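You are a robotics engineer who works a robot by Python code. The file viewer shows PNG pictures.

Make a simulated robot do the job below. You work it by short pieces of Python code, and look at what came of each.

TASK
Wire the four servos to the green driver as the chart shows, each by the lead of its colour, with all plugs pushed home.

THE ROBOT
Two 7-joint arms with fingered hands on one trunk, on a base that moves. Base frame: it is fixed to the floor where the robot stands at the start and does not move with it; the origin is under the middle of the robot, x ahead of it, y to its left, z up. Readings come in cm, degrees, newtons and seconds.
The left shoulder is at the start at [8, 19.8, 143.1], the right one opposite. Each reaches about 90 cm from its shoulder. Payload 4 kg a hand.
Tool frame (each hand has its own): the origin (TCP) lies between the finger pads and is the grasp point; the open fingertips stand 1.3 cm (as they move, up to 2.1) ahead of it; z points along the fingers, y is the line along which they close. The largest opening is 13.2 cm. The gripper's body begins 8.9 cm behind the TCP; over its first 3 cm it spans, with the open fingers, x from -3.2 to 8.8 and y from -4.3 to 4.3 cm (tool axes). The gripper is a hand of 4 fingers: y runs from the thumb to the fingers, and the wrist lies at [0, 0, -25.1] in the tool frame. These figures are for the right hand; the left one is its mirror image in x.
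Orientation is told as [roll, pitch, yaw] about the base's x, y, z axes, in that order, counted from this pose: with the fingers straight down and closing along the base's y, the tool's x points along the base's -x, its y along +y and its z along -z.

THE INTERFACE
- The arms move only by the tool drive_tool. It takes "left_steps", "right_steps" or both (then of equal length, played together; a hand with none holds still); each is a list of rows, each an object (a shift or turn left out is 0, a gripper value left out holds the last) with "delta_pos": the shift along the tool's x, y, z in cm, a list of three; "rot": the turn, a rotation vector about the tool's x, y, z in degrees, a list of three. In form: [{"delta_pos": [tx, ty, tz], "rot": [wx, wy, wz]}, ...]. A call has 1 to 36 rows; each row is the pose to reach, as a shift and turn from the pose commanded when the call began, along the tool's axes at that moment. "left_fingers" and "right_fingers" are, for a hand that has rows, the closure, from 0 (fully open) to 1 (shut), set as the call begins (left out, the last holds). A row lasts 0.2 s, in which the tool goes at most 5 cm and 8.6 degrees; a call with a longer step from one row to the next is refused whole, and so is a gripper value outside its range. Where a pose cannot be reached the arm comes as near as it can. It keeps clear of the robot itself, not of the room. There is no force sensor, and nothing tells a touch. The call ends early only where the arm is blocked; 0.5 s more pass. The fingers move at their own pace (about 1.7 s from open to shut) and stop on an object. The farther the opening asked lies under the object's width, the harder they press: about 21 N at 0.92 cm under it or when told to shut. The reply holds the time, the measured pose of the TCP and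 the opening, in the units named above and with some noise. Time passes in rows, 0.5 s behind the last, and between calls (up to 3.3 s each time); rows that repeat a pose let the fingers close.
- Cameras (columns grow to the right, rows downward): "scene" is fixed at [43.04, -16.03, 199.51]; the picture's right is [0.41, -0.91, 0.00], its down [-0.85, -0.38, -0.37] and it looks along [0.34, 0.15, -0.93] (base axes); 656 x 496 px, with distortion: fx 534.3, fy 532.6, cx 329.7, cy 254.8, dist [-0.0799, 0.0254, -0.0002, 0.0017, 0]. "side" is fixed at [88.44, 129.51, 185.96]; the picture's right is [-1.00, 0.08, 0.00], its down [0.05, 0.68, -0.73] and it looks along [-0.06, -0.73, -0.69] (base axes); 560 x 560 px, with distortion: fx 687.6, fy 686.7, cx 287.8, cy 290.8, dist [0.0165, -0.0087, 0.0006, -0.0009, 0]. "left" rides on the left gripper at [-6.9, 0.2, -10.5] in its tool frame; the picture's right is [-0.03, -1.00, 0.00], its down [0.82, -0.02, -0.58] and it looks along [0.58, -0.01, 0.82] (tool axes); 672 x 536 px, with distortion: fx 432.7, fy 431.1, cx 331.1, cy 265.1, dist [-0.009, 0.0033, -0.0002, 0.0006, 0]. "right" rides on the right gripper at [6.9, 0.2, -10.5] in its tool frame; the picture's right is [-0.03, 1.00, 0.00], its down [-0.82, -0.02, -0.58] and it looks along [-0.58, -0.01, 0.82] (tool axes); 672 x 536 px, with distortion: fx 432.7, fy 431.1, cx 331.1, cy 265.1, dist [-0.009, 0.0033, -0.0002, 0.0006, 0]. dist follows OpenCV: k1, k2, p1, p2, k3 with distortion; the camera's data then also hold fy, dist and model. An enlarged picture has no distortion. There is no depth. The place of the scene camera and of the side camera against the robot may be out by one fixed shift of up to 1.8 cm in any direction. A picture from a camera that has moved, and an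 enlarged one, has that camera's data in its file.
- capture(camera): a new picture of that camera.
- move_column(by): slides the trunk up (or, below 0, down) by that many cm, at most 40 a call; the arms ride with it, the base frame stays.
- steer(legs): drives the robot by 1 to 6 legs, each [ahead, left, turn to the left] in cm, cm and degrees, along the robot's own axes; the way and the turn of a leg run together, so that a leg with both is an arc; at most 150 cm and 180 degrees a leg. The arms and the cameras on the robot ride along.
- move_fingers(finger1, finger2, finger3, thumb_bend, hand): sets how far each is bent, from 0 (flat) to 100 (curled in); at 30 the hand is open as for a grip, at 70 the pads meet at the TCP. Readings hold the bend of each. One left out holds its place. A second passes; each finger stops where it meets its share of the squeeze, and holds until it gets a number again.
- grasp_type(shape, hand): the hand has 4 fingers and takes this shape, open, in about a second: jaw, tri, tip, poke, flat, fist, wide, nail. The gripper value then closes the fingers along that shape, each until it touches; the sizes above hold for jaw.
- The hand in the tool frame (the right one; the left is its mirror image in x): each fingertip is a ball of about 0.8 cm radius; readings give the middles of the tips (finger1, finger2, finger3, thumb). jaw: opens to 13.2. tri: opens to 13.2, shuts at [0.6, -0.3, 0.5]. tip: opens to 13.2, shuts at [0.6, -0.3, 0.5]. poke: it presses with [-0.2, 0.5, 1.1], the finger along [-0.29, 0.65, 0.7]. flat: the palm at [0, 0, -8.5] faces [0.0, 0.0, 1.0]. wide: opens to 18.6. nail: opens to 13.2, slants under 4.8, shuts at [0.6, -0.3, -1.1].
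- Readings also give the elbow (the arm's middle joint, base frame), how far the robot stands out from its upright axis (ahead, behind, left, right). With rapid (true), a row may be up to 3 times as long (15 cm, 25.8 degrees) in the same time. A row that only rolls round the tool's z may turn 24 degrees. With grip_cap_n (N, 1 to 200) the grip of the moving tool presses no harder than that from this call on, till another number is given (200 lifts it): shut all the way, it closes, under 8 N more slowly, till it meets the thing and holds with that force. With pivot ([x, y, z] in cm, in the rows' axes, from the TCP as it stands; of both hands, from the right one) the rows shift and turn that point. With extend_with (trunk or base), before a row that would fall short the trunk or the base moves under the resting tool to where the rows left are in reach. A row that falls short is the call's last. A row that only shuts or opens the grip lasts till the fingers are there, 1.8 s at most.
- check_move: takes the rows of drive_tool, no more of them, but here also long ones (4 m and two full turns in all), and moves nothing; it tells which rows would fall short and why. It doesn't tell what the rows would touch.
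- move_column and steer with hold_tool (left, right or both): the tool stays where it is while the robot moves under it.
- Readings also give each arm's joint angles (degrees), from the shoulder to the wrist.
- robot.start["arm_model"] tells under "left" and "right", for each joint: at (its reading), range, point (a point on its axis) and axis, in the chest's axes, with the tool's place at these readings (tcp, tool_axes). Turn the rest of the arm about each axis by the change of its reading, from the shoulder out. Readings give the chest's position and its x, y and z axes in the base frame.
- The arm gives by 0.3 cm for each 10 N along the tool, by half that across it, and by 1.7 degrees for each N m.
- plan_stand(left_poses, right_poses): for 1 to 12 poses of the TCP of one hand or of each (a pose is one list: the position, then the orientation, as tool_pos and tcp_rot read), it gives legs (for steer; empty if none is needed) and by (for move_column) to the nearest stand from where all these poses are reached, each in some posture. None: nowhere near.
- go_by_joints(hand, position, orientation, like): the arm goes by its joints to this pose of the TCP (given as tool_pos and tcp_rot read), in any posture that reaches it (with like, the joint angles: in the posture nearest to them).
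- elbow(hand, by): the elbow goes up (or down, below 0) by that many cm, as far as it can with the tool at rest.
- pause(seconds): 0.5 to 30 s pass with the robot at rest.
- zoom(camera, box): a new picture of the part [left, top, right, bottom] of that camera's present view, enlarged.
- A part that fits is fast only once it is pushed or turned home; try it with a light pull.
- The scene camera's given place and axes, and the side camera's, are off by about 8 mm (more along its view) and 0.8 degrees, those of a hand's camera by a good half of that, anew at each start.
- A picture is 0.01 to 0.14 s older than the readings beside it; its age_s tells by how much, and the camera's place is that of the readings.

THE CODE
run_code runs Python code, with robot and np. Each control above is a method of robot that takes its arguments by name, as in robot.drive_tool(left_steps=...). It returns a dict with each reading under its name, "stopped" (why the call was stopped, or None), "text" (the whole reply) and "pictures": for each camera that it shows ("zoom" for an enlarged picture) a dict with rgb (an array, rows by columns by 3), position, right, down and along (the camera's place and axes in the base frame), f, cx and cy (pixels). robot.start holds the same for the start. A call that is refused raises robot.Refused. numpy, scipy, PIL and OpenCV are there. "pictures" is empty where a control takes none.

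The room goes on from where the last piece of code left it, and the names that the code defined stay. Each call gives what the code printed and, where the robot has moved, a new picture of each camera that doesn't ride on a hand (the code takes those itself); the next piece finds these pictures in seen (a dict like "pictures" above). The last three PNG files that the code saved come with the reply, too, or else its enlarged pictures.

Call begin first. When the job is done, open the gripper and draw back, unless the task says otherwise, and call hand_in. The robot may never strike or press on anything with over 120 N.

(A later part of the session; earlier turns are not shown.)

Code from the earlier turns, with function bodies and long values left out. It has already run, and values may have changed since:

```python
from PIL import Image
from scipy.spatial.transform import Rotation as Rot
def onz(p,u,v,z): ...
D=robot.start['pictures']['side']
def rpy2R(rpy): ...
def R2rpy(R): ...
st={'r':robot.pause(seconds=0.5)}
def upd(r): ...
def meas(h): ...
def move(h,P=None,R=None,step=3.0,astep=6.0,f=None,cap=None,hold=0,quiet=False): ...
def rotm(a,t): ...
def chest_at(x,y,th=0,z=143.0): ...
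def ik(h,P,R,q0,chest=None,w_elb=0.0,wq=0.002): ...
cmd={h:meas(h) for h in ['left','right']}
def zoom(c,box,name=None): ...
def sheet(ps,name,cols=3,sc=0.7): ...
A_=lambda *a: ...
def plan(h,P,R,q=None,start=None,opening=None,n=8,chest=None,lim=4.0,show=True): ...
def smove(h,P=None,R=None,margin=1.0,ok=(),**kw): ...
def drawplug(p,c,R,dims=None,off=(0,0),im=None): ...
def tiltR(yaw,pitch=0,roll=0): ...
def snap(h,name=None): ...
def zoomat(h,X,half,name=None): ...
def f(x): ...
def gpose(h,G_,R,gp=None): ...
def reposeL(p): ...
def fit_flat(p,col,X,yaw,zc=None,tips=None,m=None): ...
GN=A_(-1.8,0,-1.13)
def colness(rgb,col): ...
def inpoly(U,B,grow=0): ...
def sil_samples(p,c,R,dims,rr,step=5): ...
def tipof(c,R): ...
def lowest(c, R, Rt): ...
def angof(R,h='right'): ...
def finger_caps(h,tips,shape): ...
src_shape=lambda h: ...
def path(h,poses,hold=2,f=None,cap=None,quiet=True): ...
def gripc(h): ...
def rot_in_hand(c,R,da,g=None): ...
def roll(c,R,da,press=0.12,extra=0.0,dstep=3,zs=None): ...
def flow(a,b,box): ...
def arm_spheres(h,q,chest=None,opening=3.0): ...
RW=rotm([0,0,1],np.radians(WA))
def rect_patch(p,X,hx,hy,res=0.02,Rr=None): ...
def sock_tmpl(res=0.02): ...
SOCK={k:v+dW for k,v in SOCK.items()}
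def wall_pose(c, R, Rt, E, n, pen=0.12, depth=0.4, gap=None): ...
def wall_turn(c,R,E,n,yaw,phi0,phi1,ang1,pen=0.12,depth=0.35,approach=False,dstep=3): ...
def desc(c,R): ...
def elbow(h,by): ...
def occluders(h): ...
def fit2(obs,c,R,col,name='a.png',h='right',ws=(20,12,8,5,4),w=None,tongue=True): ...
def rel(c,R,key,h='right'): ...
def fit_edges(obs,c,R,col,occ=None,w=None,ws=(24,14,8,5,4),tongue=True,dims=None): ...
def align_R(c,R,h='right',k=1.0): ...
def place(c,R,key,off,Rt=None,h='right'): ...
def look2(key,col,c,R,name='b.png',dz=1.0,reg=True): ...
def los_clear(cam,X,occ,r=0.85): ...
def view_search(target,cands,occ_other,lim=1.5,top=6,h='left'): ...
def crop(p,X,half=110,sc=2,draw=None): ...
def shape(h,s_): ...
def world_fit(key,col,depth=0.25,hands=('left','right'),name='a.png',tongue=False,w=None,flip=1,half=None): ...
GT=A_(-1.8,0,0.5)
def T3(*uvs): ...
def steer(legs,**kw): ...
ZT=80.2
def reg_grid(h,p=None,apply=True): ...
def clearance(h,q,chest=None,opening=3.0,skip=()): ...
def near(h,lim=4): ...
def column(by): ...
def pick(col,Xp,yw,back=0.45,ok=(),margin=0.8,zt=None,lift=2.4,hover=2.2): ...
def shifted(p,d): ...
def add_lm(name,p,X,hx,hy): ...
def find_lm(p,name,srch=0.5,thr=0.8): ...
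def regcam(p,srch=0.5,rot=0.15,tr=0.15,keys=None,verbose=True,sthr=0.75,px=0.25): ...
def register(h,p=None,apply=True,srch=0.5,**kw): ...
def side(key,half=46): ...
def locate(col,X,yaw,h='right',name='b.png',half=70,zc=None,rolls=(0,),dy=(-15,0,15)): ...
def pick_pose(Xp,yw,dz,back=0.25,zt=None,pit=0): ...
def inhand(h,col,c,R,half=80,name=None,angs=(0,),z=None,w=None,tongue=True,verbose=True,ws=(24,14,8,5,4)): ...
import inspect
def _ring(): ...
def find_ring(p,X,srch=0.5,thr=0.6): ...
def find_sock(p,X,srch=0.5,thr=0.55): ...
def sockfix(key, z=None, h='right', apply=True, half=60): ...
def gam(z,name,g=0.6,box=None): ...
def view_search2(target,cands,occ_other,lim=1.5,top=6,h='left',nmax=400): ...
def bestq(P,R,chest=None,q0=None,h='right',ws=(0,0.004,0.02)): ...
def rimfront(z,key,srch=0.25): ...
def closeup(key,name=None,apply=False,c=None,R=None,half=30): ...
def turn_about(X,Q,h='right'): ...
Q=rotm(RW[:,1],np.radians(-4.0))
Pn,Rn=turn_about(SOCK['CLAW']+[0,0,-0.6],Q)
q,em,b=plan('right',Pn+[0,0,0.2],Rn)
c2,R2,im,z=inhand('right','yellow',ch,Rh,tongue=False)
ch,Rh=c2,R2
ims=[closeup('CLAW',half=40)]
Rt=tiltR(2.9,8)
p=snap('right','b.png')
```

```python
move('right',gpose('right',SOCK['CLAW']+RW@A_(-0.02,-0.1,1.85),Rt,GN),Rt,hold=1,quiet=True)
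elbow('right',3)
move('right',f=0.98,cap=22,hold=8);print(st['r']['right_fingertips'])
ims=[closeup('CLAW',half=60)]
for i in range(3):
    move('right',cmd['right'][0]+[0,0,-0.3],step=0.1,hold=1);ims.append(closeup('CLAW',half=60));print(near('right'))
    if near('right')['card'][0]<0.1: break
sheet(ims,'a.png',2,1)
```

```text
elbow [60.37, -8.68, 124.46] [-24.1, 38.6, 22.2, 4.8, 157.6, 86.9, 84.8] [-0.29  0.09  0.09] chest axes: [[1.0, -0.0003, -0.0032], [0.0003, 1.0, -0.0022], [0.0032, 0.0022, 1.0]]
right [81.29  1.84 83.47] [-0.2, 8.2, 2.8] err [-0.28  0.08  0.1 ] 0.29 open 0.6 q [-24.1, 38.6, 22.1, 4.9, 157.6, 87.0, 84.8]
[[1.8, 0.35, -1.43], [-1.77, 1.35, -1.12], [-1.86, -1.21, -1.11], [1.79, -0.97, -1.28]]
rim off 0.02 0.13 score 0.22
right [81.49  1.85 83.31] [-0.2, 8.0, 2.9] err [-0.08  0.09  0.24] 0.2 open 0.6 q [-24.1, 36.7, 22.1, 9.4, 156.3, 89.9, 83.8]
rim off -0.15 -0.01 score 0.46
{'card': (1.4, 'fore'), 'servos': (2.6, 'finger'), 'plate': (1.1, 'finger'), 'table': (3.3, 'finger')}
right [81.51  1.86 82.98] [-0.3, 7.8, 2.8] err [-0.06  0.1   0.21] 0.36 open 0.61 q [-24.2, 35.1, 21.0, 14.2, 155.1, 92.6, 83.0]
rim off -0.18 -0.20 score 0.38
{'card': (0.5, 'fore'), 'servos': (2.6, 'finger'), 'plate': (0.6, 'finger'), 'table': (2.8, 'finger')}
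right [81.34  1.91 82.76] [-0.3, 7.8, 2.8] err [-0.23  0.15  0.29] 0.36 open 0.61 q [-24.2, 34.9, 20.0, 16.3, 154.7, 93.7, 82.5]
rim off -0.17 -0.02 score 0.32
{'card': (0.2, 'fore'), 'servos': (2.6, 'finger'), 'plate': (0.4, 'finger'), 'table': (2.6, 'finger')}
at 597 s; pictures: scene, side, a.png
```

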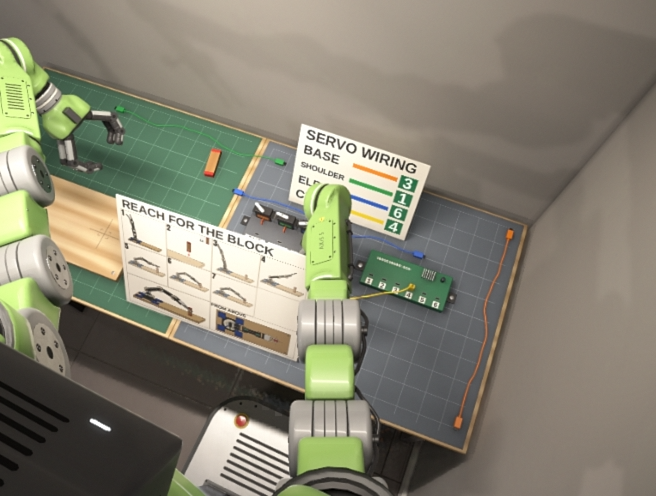

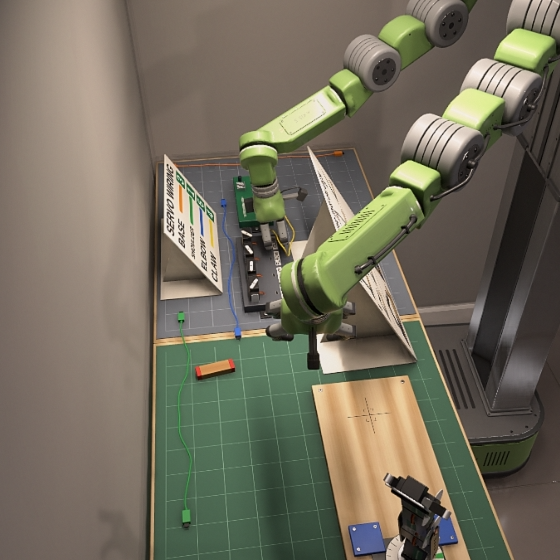

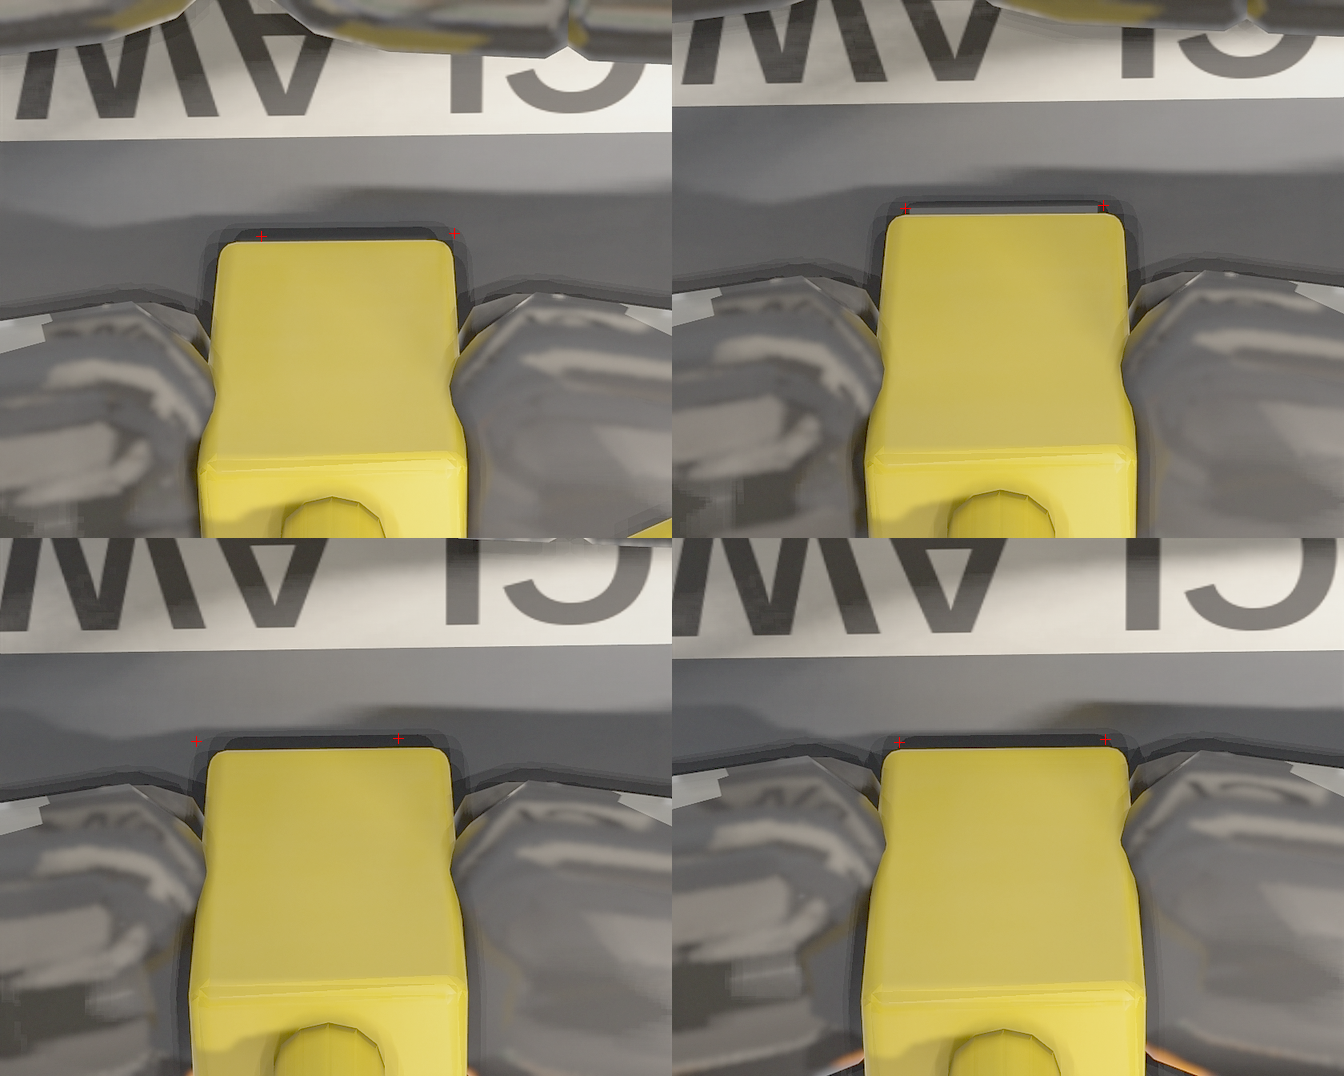

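```python
move('right',cmd['right'][0]+[0,0,0.15],hold=0,quiet=True)
move('right',f=0.72,hold=6,quiet=True)
Rt=tiltR(2.9,10)
smove('right',gpose('right',SOCK['CLAW']+[0,0,3.0],Rt,GN),Rt,step=0.7,astep=2,hold=2,margin=0,ok=('plate',))
p=snap('right','b.png');register('right',p)
cw,Rw,obs=world_fit('CLAW','yellow',depth=0.45,hands=('right',),name='c.png')
smove('right',gpose('right',SOCK['CLAW']+[0.5,0,7.5],Rt,GN),Rt,step=1.2,hold=2,margin=0.5)
p=snap('right','a.png')
```

```text
right [81.47  1.88 84.56] [-0.6, 9.9, 2.6] err [-0.08  0.02 -0.03] 0.63 open 3.6 q [-24.0, 35.5, 22.7, 14.6, 152.8, 98.9, 80.2]
   near {'card': (1.8, 'fore'), 'servos': (2.8, 'finger'), 'plate': (2.2, 'finger')}
reg ['CLAWl'] shift [-0.   -0.03 -0.   -0.   -0.    0.  ] res 0.0
score 0.76 body front [-0.173, 0.019, 0.331] lean x -5.0 y 1.4 yaw -0.2
right [81.86  2.05 89.34] [-0.6, 10.0, 2.6] err [-0.19  0.19  0.25] 0.62 open 3.6 q [-23.9, 30.1, 34.8, 14.9, 148.4, 108.3, 76.1]
   near {'card': (3.0, 'cam')}
at 604 s; pictures: scene, side, b.png, c.png, a.png
```

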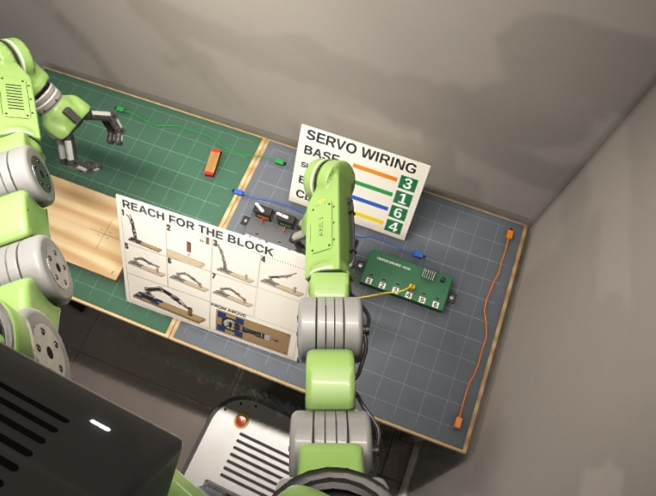

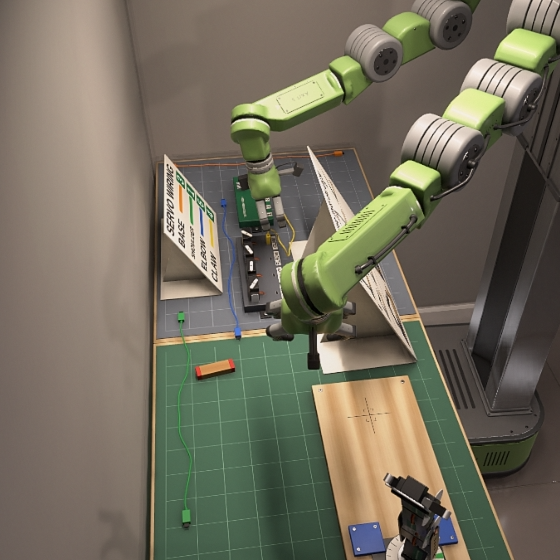

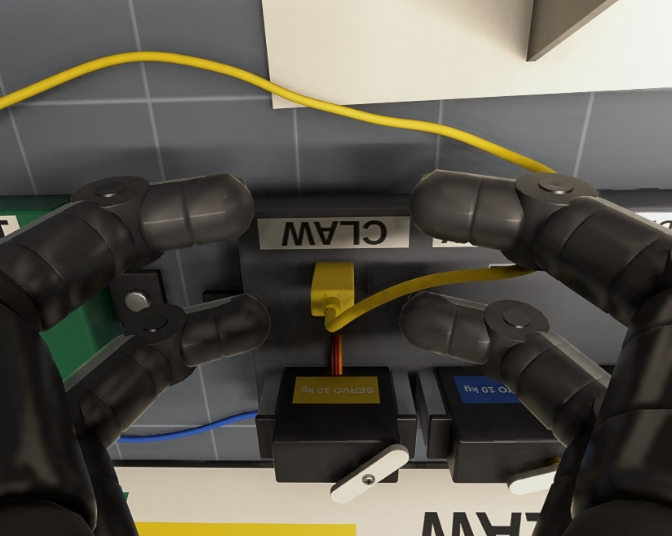

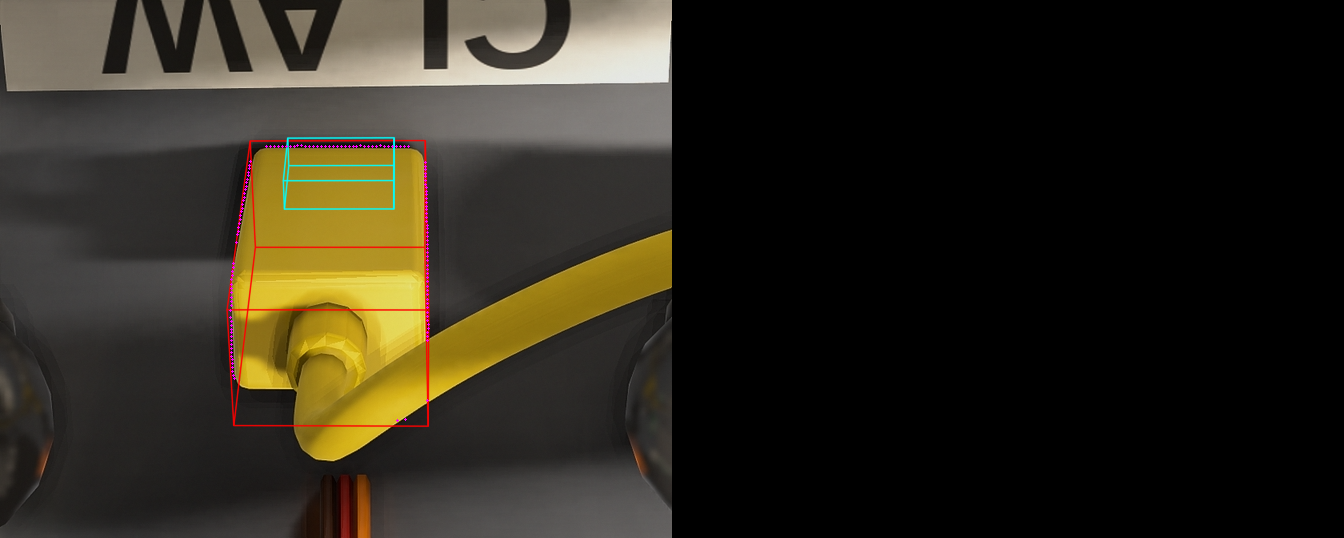

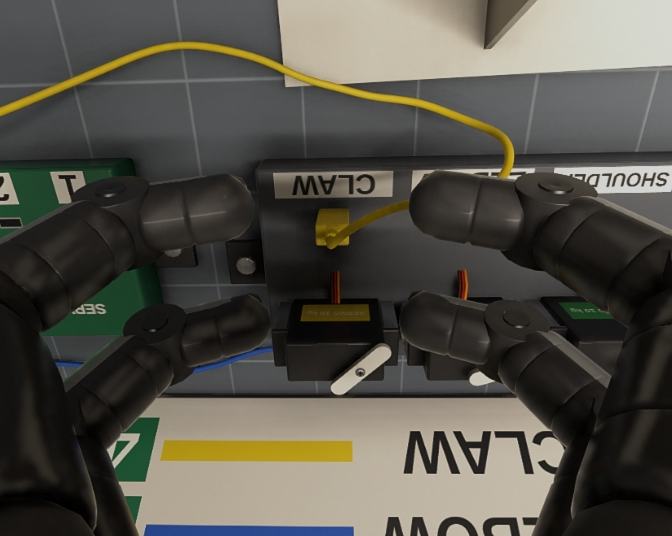

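```python
shape('right','tip');move('right',f=0.72,hold=6,quiet=True)
print(register('left',srch=0.8,tr=0.4,rot=0.4,apply=False))
z=zoomat('left',SOCK['CLAW']+[0,0,1],40);gam(z,'a.png',0.7)
R0=np.c_[A_(0,0,-1),RW[:,1],np.cross(A_(0,0,-1),RW[:,1])]
Image.fromarray(drawplug(z,SOCK['CLAW']+[0,0,1.1],R0)).save('b.png')
p=snap('right','c.png')
```

```text
register: nothing
None
at 608 s; pictures: scene, side, a.png, b.png, c.png
```

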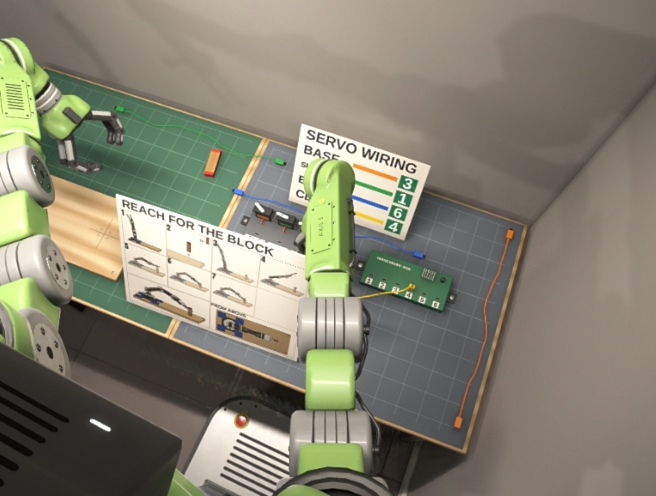

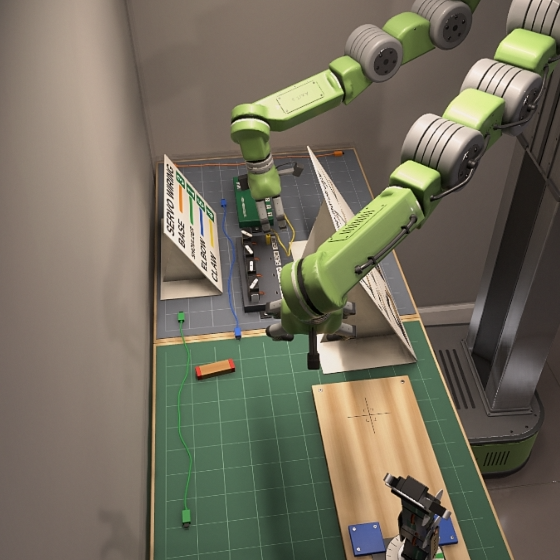

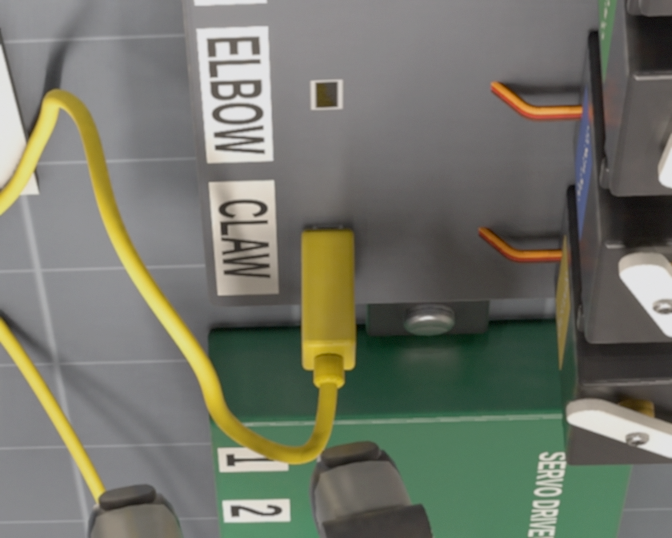

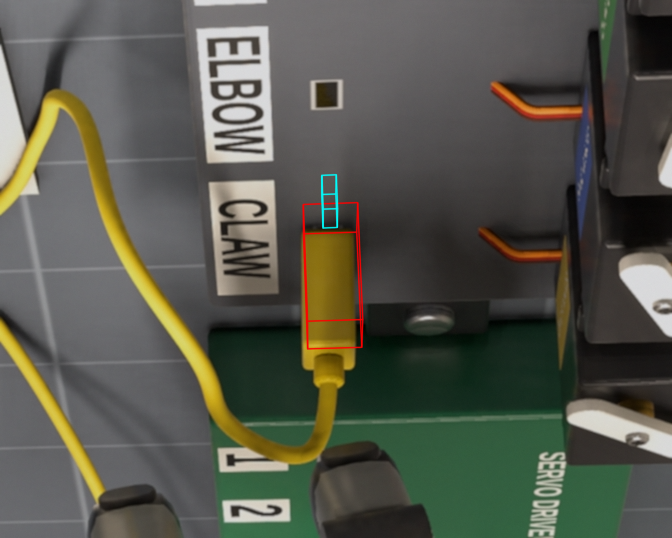

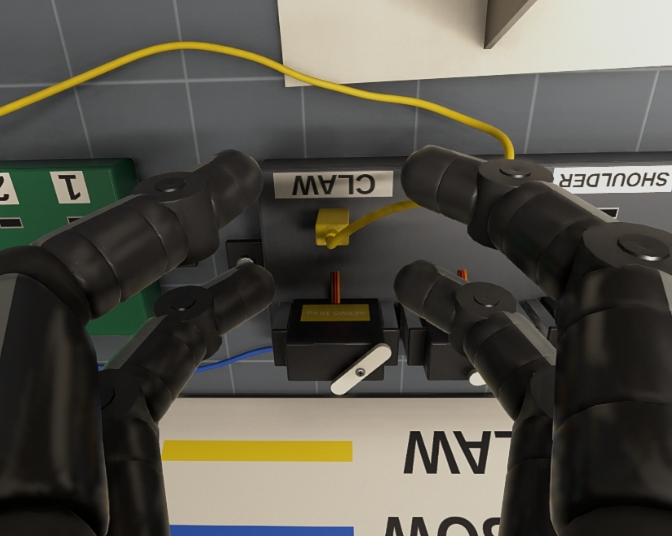

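```python
Rt=tiltR(2.9,7)
smove('right',gpose('right',SOCK['CLAW']+RW@A_(0.3,-0.1,4.5),Rt,GT),Rt,step=1.0,hold=1,margin=0.5,quiet=True)
smove('right',gpose('right',SOCK['CLAW']+RW@A_(0,-0.1,1.7),Rt,GT),Rt,step=0.7,hold=3,margin=0.5,ok=('plate',))
p=snap('right');register('right',p)
move('right',gpose('right',SOCK['CLAW']+RW@A_(0,-0.1,1.7),Rt,GT),Rt,hold=2,quiet=True)
p=snap('right','a.png')
move('right',f=0.98,cap=200,hold=8);print(st['r']['right_fingertips'])
ims=[closeup('CLAW',half=60)]
for i in range(3):
    move('right',cmd['right'][0]+[0,0,-0.25],step=0.1,hold=1);ims.append(closeup('CLAW',half=60));print(near('right'))
sheet(ims,'b.png',2,1)
z=zoomat('left',SOCK['CLAW']+[0,0,1],40);gam(z,'c.png',0.7)
```

```text
Traceback (most recent call last):
  File "code130", line 2, in <module>
    smove('right',gpose('right',SOCK['CLAW']+RW@A_(0.3,-0.1,4.5),Rt,GT),Rt,step=1.0,hold=1,margin=0.5,quiet=True)
    ~~~~~^^^^^^^^^^^^^^^^^^^^^^^^^^^^^^^^^^^^^^^^^^^^^^^^^^^^^^^^^^^^^^^^^^^^^^^^^^^^^^^^^^^^^^^^^^^^^^^^^^^^^^^^
  File "code19", line 57, in smove
    if bad or em>0.5: raise RuntimeError(f'unsafe {bad} ikerr {em:.2f} q {q.round(0)}')
                      ^^^^^^^^^^^^^^^^^^^^^^^^^^^^^^^^^^^^^^^^^^^^^^^^^^^^^^^^^^^^^^^^^
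RuntimeError: unsafe {'card': (-3.4, 'wrist', np.float64(0.75))} ikerr 4.54 q [-40.   4. -12.  81.  86.  39. 171.]
at 608 s; pictures: none, as the robot has not moved
```

```python
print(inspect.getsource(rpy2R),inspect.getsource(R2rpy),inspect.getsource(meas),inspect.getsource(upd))
import types
used=set()
def names(co):
    s=set(co.co_names)
    for c in co.co_consts:
        if isinstance(c,types.CodeType): s|=names(c)
    return s
for k,v in list(globals().items()):
    if isinstance(v,types.FunctionType) and v.__code__.co_filename.startswith('code'): used|=names(v.__code__)
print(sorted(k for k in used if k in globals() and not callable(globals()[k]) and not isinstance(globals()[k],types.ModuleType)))
```

```text
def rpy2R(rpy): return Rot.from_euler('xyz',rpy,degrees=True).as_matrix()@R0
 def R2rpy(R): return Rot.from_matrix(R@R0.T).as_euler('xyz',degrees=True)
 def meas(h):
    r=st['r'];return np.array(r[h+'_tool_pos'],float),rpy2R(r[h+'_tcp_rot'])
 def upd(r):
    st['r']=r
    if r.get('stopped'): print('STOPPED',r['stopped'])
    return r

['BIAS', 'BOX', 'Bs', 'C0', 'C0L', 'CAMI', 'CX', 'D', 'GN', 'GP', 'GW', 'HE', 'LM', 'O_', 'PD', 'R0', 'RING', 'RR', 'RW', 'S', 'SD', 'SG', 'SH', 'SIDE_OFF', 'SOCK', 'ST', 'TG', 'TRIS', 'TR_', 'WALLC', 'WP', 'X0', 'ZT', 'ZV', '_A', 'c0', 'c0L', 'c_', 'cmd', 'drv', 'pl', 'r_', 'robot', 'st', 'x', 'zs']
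at 608 s; pictures: none, as the robot has not moved
```

```python
R0=np.diag([-1.,1,-1])
for k,v in list(globals().items()):
    if isinstance(v,types.FunctionType) and v.__code__.co_filename.startswith('code'):
        u=names(v.__code__)&{'x','r_','c_','zs','pl','drv','c0'}
        if u: print(k,u)
print(np.degrees(Rot.from_matrix(meas('right')[1].T@cmd['right'][1]).magnitude()),R2rpy(cmd['right'][1]),R2rpy(cmd['left'][1]))
Rt=tiltR(2.9,7)
smove('right',gpose('right',SOCK['CLAW']+RW@A_(0.3,-0.1,4.5),Rt,GT),Rt,step=1.0,hold=1,margin=0.5,quiet=True)
smove('right',gpose('right',SOCK['CLAW']+RW@A_(0,-0.1,1.7),Rt,GT),Rt,step=0.7,hold=3,margin=0.5,ok=('plate',))
p=snap('right');register('right',p)
move('right',gpose('right',SOCK['CLAW']+RW@A_(0,-0.1,1.7),Rt,GT),Rt,hold=2,quiet=True)
p=snap('right','a.png')
move('right',f=0.98,cap=200,hold=8);print(st['r']['right_fingertips'])
ims=[closeup('CLAW',half=60)]
for i in range(3):
    move('right',cmd['right'][0]+[0,0,-0.25],step=0.1,hold=1);ims.append(closeup('CLAW',half=60));print(near('right'))
sheet(ims,'b.png',2,1)
z=zoomat('left',SOCK['CLAW']+[0,0,1],40);gam(z,'c.png',0.7)
```

```text
ik {'r_', 'x'}
sock {'drv'}
projN {'c_'}
f {'zs'}
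calibrate {'r_', 'x'}
repose {'c0'}
campose_grid {'r_', 'x'}
inhandR {'c_'}
fit_plug {'x'}
fit_flat {'r_', 'x'}
sil_samples {'r_'}
fit_edges {'r_', 'x'}
locate {'r_'}
pick_pose {'r_'}
lowest {'r_'}
align_R {'c_'}
world_fit {'r_', 'c_'}
T3 {'pl'}
regcam {'x'}
0.5365677895327922 [ 0.  10.   2.9] [ 0. 32. 85.]
right [81.58  1.86 84.92] [-0.2, 6.7, 2.8] err [-0.22  0.09  0.11] 0.37 open 3.69 q [-24.3, 28.3, 29.3, 18.7, 151.9, 99.3, 80.5]
   near {'card': (1.4, 'fore'), 'servos': (2.8, 'finger'), 'plate': (1.0, 'finger')}
reg ['CLAWl'] shift [-0.02  0.03 -0.01  0.    0.   -0.  ] res 0.0
right [81.68  1.88 84.82] [-0.2, 6.9, 2.8] err [-0.12  0.11  0.01] 0.23 open 0.88 q [-24.3, 28.4, 29.2, 18.6, 151.9, 99.2, 80.5]
[[1.83, 0.43, 0.09], [-1.75, 1.19, 0.44], [-1.81, -1.1, 0.4], [1.81, -0.61, 0.31]]
rim off -0.15 -0.01 score 0.40
right [81.69  1.87 84.72] [-0.3, 6.7, 2.9] err [-0.11  0.1   0.16] 0.42 open 0.89 q [-24.3, 29.1, 28.3, 18.5, 152.1, 98.7, 80.8]
rim off -0.02 0.10 score 0.21
{'card': (1.4, 'fore'), 'servos': (2.6, 'finger'), 'plate': (0.9, 'finger'), 'table': (3.1, 'finger')}
right [81.77  1.8  84.67] [-0.1, 6.6, 2.9] err [-0.03  0.03  0.36] 0.41 open 0.89 q [-24.2, 29.6, 27.6, 18.5, 152.3, 98.2, 80.9]
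rim off 0.20 -0.05 score 0.29
{'card': (1.4, 'fore'), 'servos': (2.5, 'finger'), 'plate': (0.9, 'finger'), 'table': (3.1, 'finger')}
right [81.76  2.09 84.54] [-0.1, 6.5, 2.9] err [-0.04  0.32  0.48] 0.51 open 0.89 q [-24.2, 29.5, 27.5, 18.6, 152.4, 97.9, 81.1]
rim off 0.13 -0.05 score 0.39
{'card': (1.3, 'fore'), 'servos': (2.4, 'finger'), 'plate': (0.8, 'finger'), 'table': (3.0, 'finger')}
at 621 s; pictures: scene, side, a.png, b.png, c.png
```

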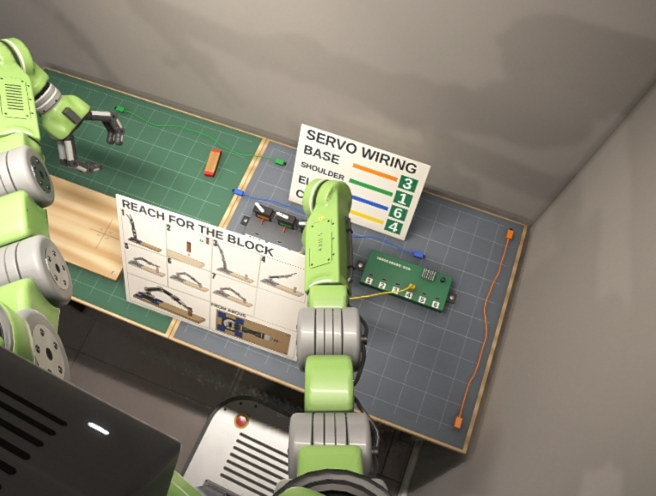

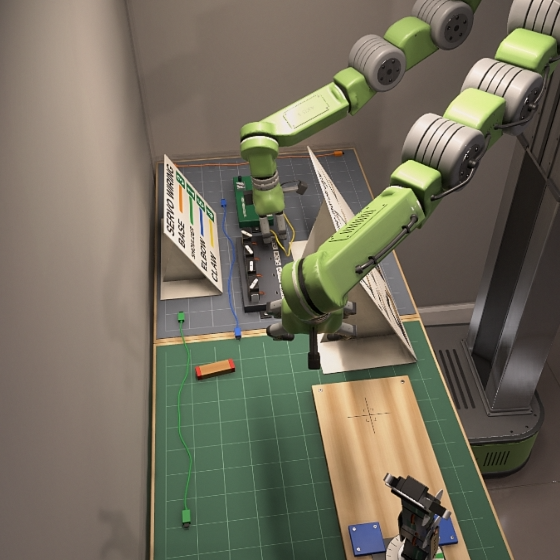

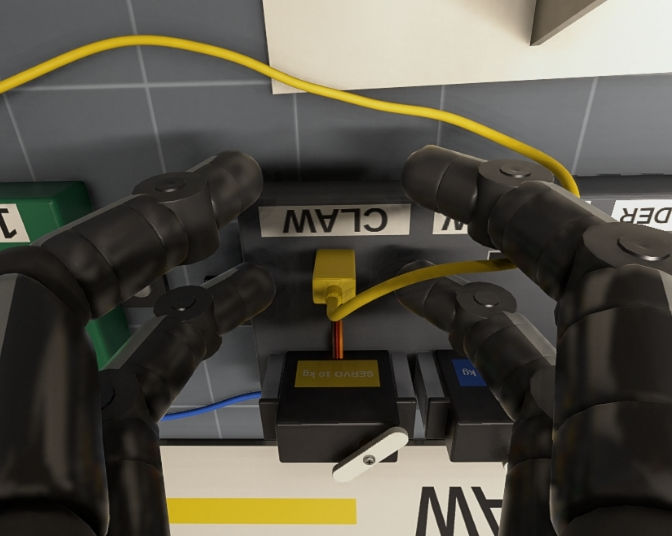

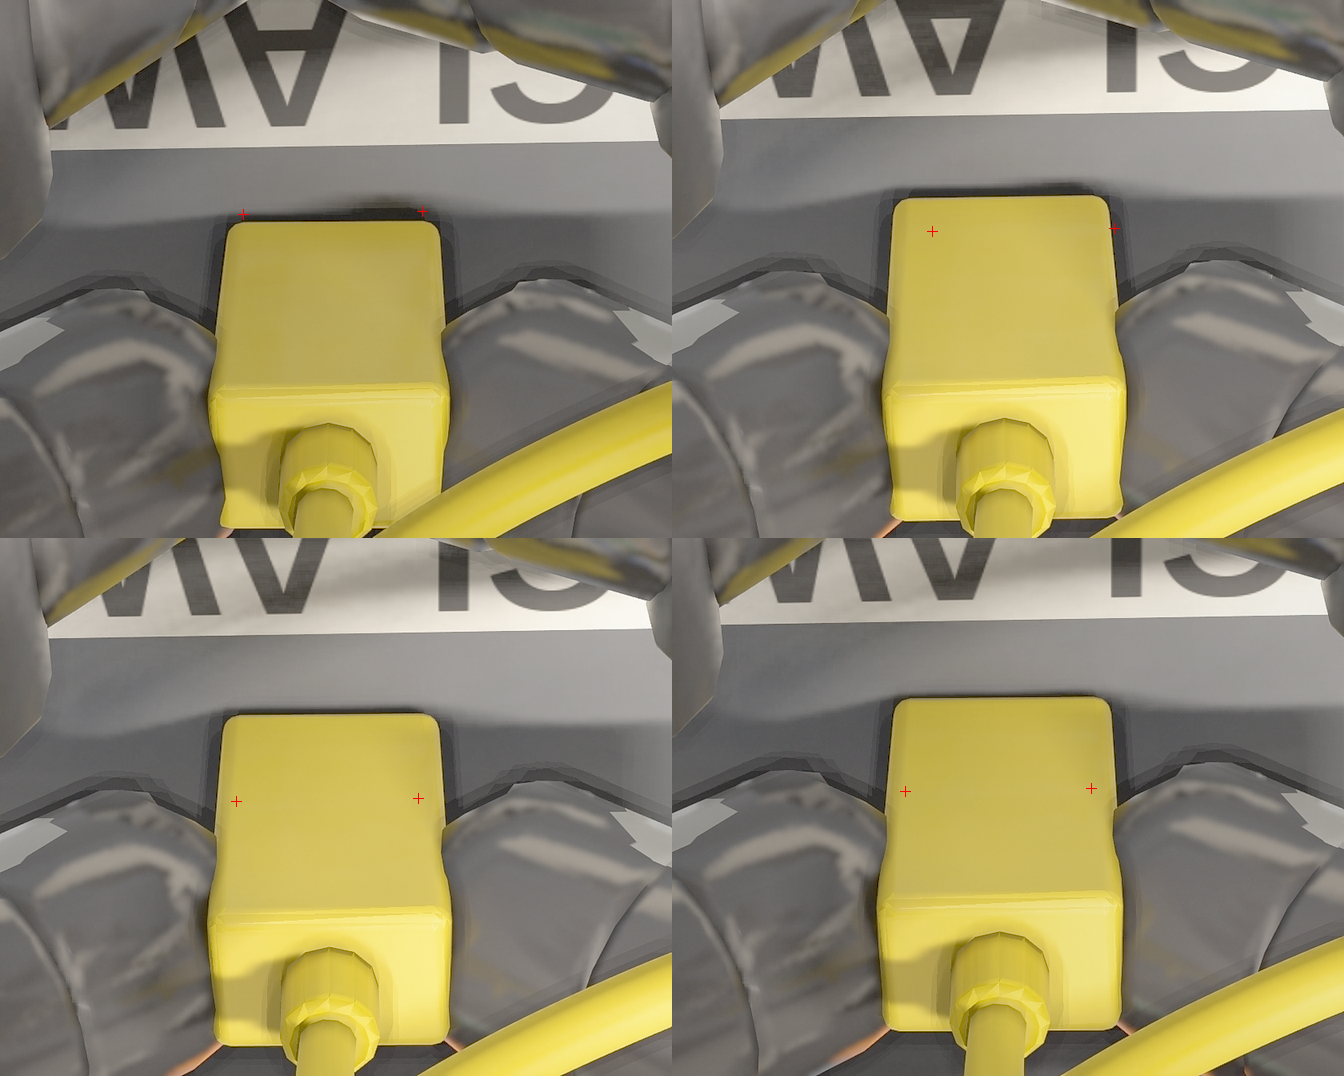

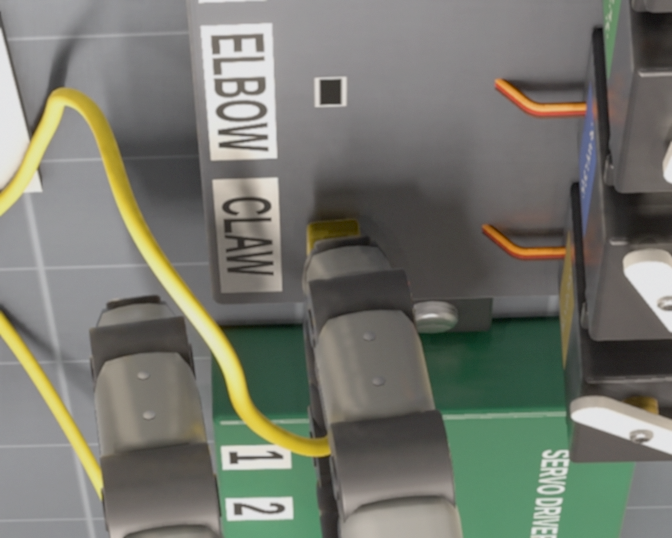

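```python
ims=[]
move('right',cmd['right'][0]+RW@A_(-0.15,0,-0.15),step=0.08,hold=2);ims.append(closeup('CLAW',half=60))
move('right',cmd['right'][0]+RW@A_(0.03,0,0.55),step=0.15,hold=2);ims.append(closeup('CLAW',half=60))
move('right',cmd['right'][0]+RW@A_(0,0,0.14),step=0.07,hold=2);ims.append(closeup('CLAW',half=60))
move('right',cmd['right'][0]+RW@A_(0,0,-0.5),step=0.15,hold=1,quiet=True);move('right',cmd['right'][0]+RW@A_(0,0,0.3),step=0.15,hold=0,quiet=True)
move('right',f=0.72,hold=6,quiet=True);ims.append(closeup('CLAW',half=60))
sheet(ims,'a.png',2,1)
smove('right',gpose('right',SOCK['CLAW']+RW@A_(0.5,-0.1,6),Rt,GT),Rt,step=1.0,hold=2,margin=0.5,quiet=True,ok=('plate',))
z=zoomat('left',SOCK['CLAW']+[0,0,1],40);gam(z,'c.png',0.7)
```

```text
right [81.71  2.12 84.49] [-0.2, 6.2, 2.7] err [0.06 0.35 0.58] 0.84 open 0.89 q [-24.3, 29.2, 27.6, 18.9, 152.4, 97.8, 81.3]
rim off -0.04 -0.05 score 0.24
right [81.61  1.92 84.55] [-0.1, 6.6, 2.9] err [-0.07  0.15  0.09] 0.41 open 0.88 q [-24.2, 28.5, 28.5, 18.9, 152.1, 98.6, 80.7]
rim off -0.01 -0.04 score 0.17
right [81.48  1.75 84.66] [-0.1, 6.7, 2.9] err [-0.2  -0.02  0.06] 0.32 open 0.88 q [-24.2, 28.3, 28.8, 19.0, 152.0, 98.9, 80.6]
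rim off 0.05 -0.03 score 0.25
rim off -0.18 0.11 score 0.32
at 634 s; pictures: scene, side, a.png, c.png
```

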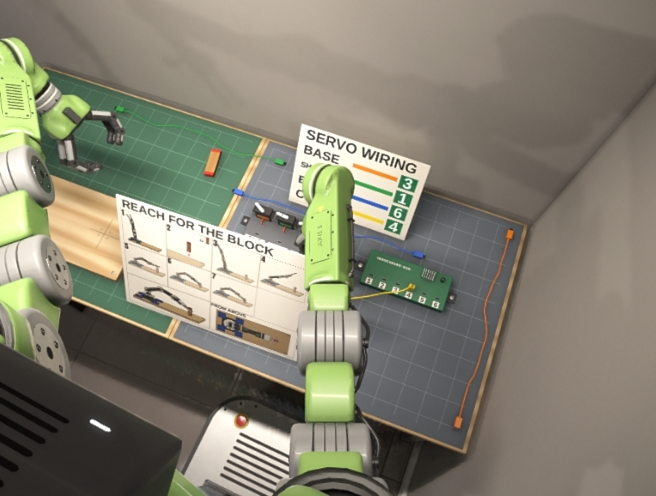

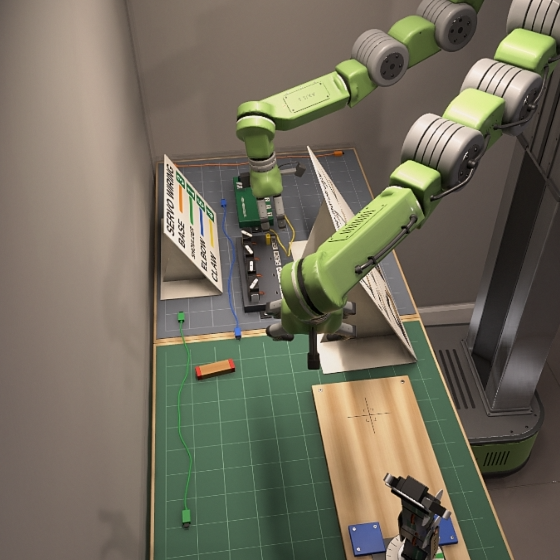

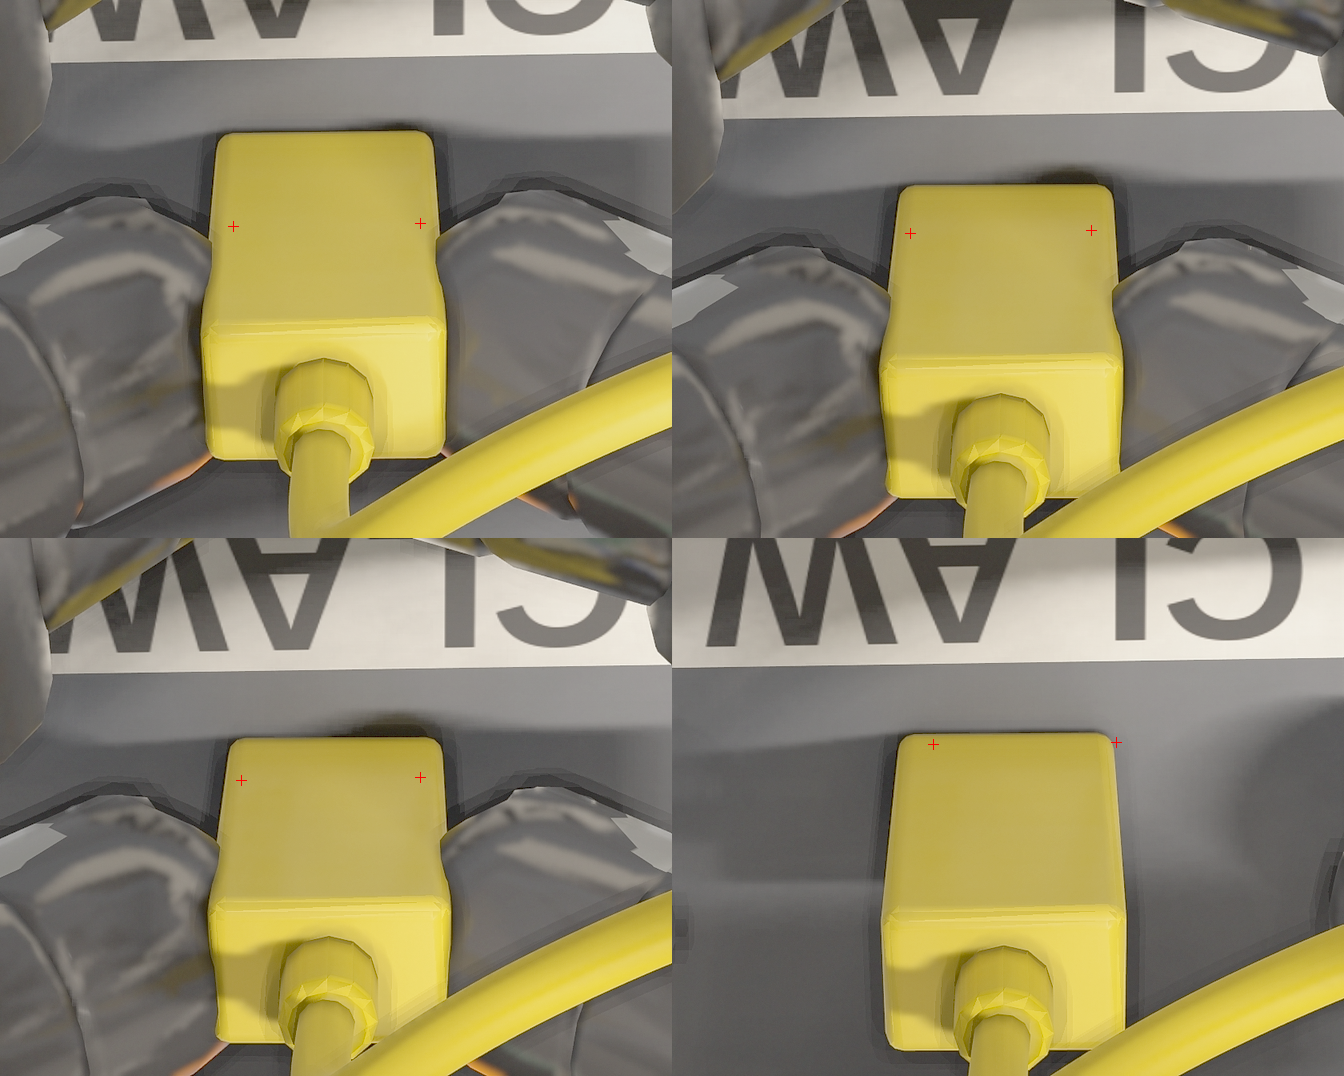

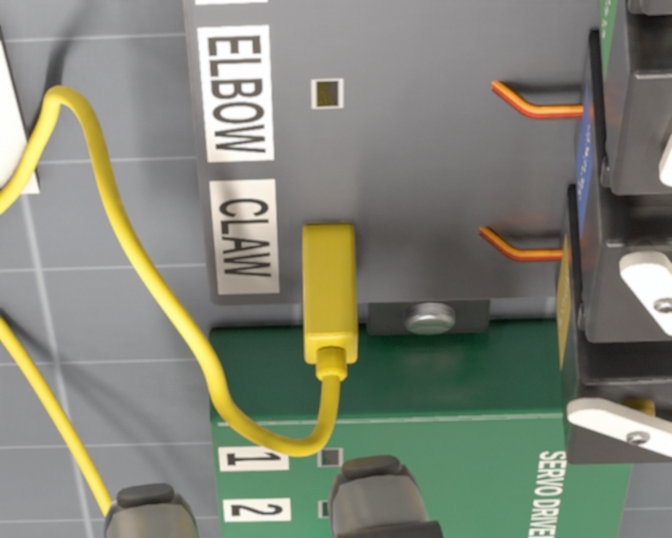

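```python
Rt=tiltR(2.9,7)
smove('right',(83,-3,92),Rt,step=2,quiet=True,margin=0.8)
smove('right',(80,-14,98),tiltR(2.9,0),step=3,quiet=True,margin=0.8)
smove('left',(76,51,111),tiltR(88,10),step=3,quiet=True)
for P,R in [((60,58,106),tiltR(100,0)),((46,60,98),tiltR(115,5)),((42,58,82),tiltR(125,15))]:
    smove('left',P,R,step=4,margin=2)
move('left',f=0.0,hold=5,quiet=True)
p=snap('left');Image.fromarray((255*(p['rgb'][::-1,::-1]/255.)**0.6).astype(np.uint8)).resize((1008,804)).save('a.png');pU=p
```

```text
left [ 59.96  58.08 106.29] [-0.1, 0.0, 99.8] err [-0.04  0.08  0.29] 0.22 open 5.21 q [58.3, -7.7, 81.5, 34.5, 127.4, 138.3, -101.2]
left [45.87 60.17 97.95] [0.2, 4.9, 114.9] err [-0.13  0.17 -0.05] 0.25 open 5.21 q [78.2, -13.2, 72.9, 39.9, 135.9, 130.3, -99.8]
left [41.7  58.   82.07] [0.2, 15.1, 125.1] err [-0.3   0.    0.07] 0.22 open 5.21 q [87.5, 1.8, 42.3, 32.7, 154.5, 108.0, -88.1]
at 646 s; pictures: scene, side, a.png
```

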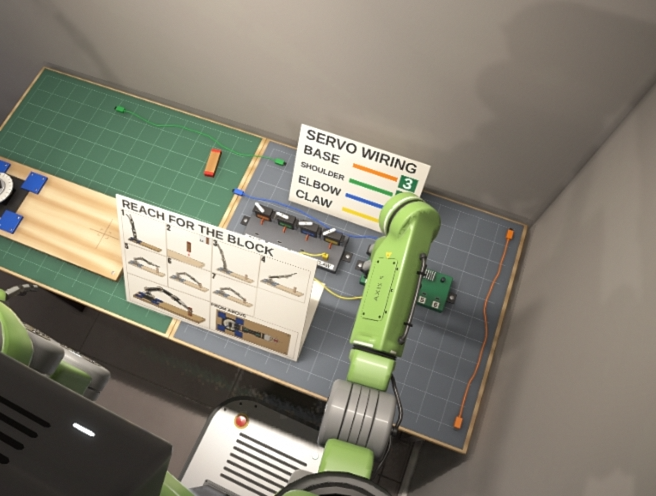

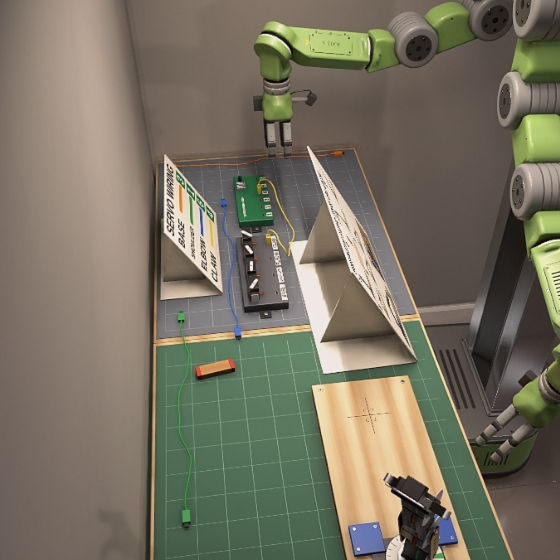

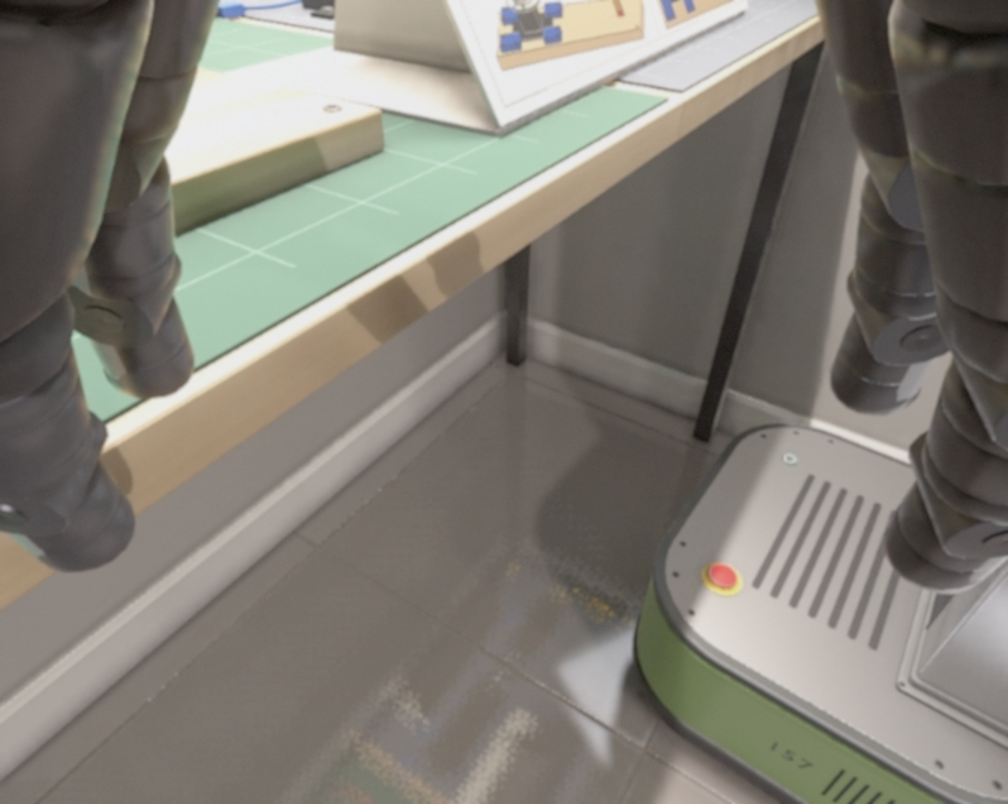

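```python
z=zoom('side',[450,330,560,440],'a.png');zS=z
for uv in [(905,685),(935,640),(703,440),(516,363)]:
    u,v=671.5-uv[0]/1.5,535.5-uv[1]/1.5
    print(uv,[onz(pU,u,v,h_).round(1).tolist() for h_ in (0,20,25,30)])
for uv in [(100,455),(500,205),(820,20)]:
    u,v=671.5-uv[0]/1.5,535.5-uv[1]/1.5;print('edge',onz(pU,u,v,80))
print([onz(D,490,412,h_).round(1).tolist() for h_ in (20,25,30)])
```

```text
(905, 685) [[16.9, -5.9, 0.0], [21.3, 9.9, 20.0], [22.4, 13.8, 25.0], [23.5, 17.8, 30.0]]
(935, 640) [[14.7, -16.4, 0.0], [19.6, 1.7, 20.0], [20.8, 6.3, 25.0], [22.0, 10.8, 30.0]]
(703, 440) [[61.6, -37.5, 0.0], [56.1, -14.7, 20.0], [54.7, -9.0, 25.0], [53.3, -3.3, 30.0]]
(516, 363) [[107.9, -36.2, 0.0], [92.1, -13.7, 20.0], [88.2, -8.0, 25.0], [84.2, -2.4, 30.0]]
edge [49.97 62.2  80.  ]
edge [51.25 45.85 80.  ]
edge [53.55 -4.95 80.  ]
[[19.3, 10.6, 20.0], [21.4, 14.2, 25.0], [23.5, 17.8, 30.0]]
at 646 s; pictures: a.png
```

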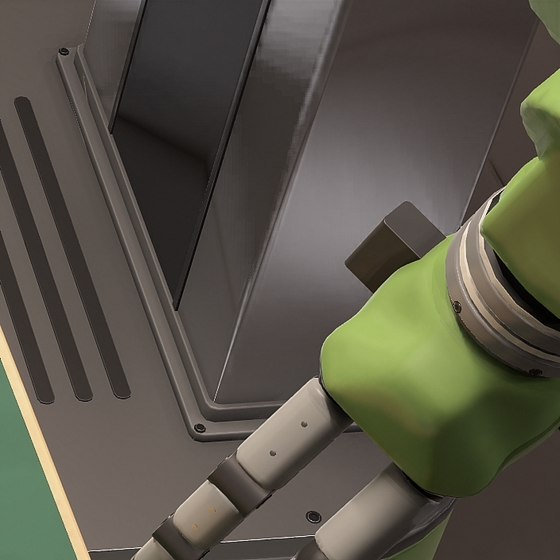

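```python
for P,R in [((46,60,98),tiltR(115,5)),((58,58,108),tiltR(100,0)),((73,44,115),tiltR(90,0))]:
    smove('left',P,R,step=4,margin=2,quiet=True,f=0.6 if P[0]==46 else None)
def bpos(): return np.array(st['r']['robot x, y, heading'])
def ssteer(x,y,margin=2.0,dry=False,ok=()):
    b=bpos();cz=st['r']['chest position'][2];best={}
    for s_ in np.linspace(0,1,9)[1:]:
        chs=chest_at(b[0]+(x-b[0])*s_+0.25,b[1]+(y-b[1])*s_,b[2]*(1-s_),cz)
        for h in ('left','right'):
            for k,v in clearance(h,st['r'][h+'_joint angles'],chs,st['r'][h+'_opening']).items():
                if (h,k) not in best or v[0]<best[h,k][0]: best[h,k]=(round(v[0],1),v[1])
    print({k:v for k,v in best.items() if v[0]<6})
    if any(v[0]<margin and k[1] not in ok for k,v in best.items()): raise RuntimeError('unsafe steer')
    if dry: return
    th=np.radians(b[2]);d=rotm([0,0,1],-th)@A_(x-b[0],y-b[1],0)
    return steer([[float(d[0]),float(d[1]),float(-b[2])]])
Xb=A_(91.4,29.3,ZT+.47)
for bx,by in [(40,18),(42,18),(42,22),(44,20)]:
    chs=chest_at(bx,by,0,143.3)
    for dz in (0,10):
        q,e=ik('right',*pick_pose(Xb,93,dz,0.45),st['r']['right_joint angles'],chs)
        print(bx,by,dz,q.round(0),'e %.2f'%e,{k:(round(v[0],1),v[1]) for k,v in clearance('right',q,chs,2.4).items() if v[0]<5})
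ssteer(42,20,dry=True)
```

```text
40 18 0 [-33.  53. -11.  19. 161.  71.  11.] e 0.20 {'card': (4.6, 'fore'), 'servos': (0.9, 'finger'), 'plate': (0.8, 'finger'), 'table': (-0.8, 'finger')}
40 18 10 [-33.  22.  40.  21. 150.  98.   0.] e 0.00 {'servos': (2.4, 'finger')}
42 18 0 [-35.  35.  12.  19. 158.  77.  10.] e 0.01 {'card': (2.9, 'fore'), 'servos': (1.0, 'finger'), 'plate': (0.9, 'finger'), 'table': (-0.8, 'finger')}
42 18 10 [-35.  15.  46.  22. 149. 100.   1.] e 0.00 {'servos': (2.4, 'finger')}
42 22 0 [-31.  23.  25.  20. 157.  81.   5.] e 0.00 {'card': (1.6, 'fore'), 'servos': (1.0, 'finger'), 'plate': (0.9, 'finger'), 'table': (-0.8, 'finger')}
42 22 10 [-31.   7.  53.  24. 148. 102.  -4.] e 0.00 {'servos': (2.4, 'finger')}
44 20 0 [-34.  20.  28.  21. 157.  82.   7.] e 0.00 {'card': (1.4, 'fore'), 'servos': (1.0, 'finger'), 'plate': (0.9, 'finger'), 'table': (-0.8, 'finger')}
44 20 10 [-34.   5.  54.  25. 148. 102.  -1.] e 0.00 {'servos': (2.4, 'finger')}
{('right', 'card'): (5.2, 'cam')}
at 650 s; pictures: scene, side
```

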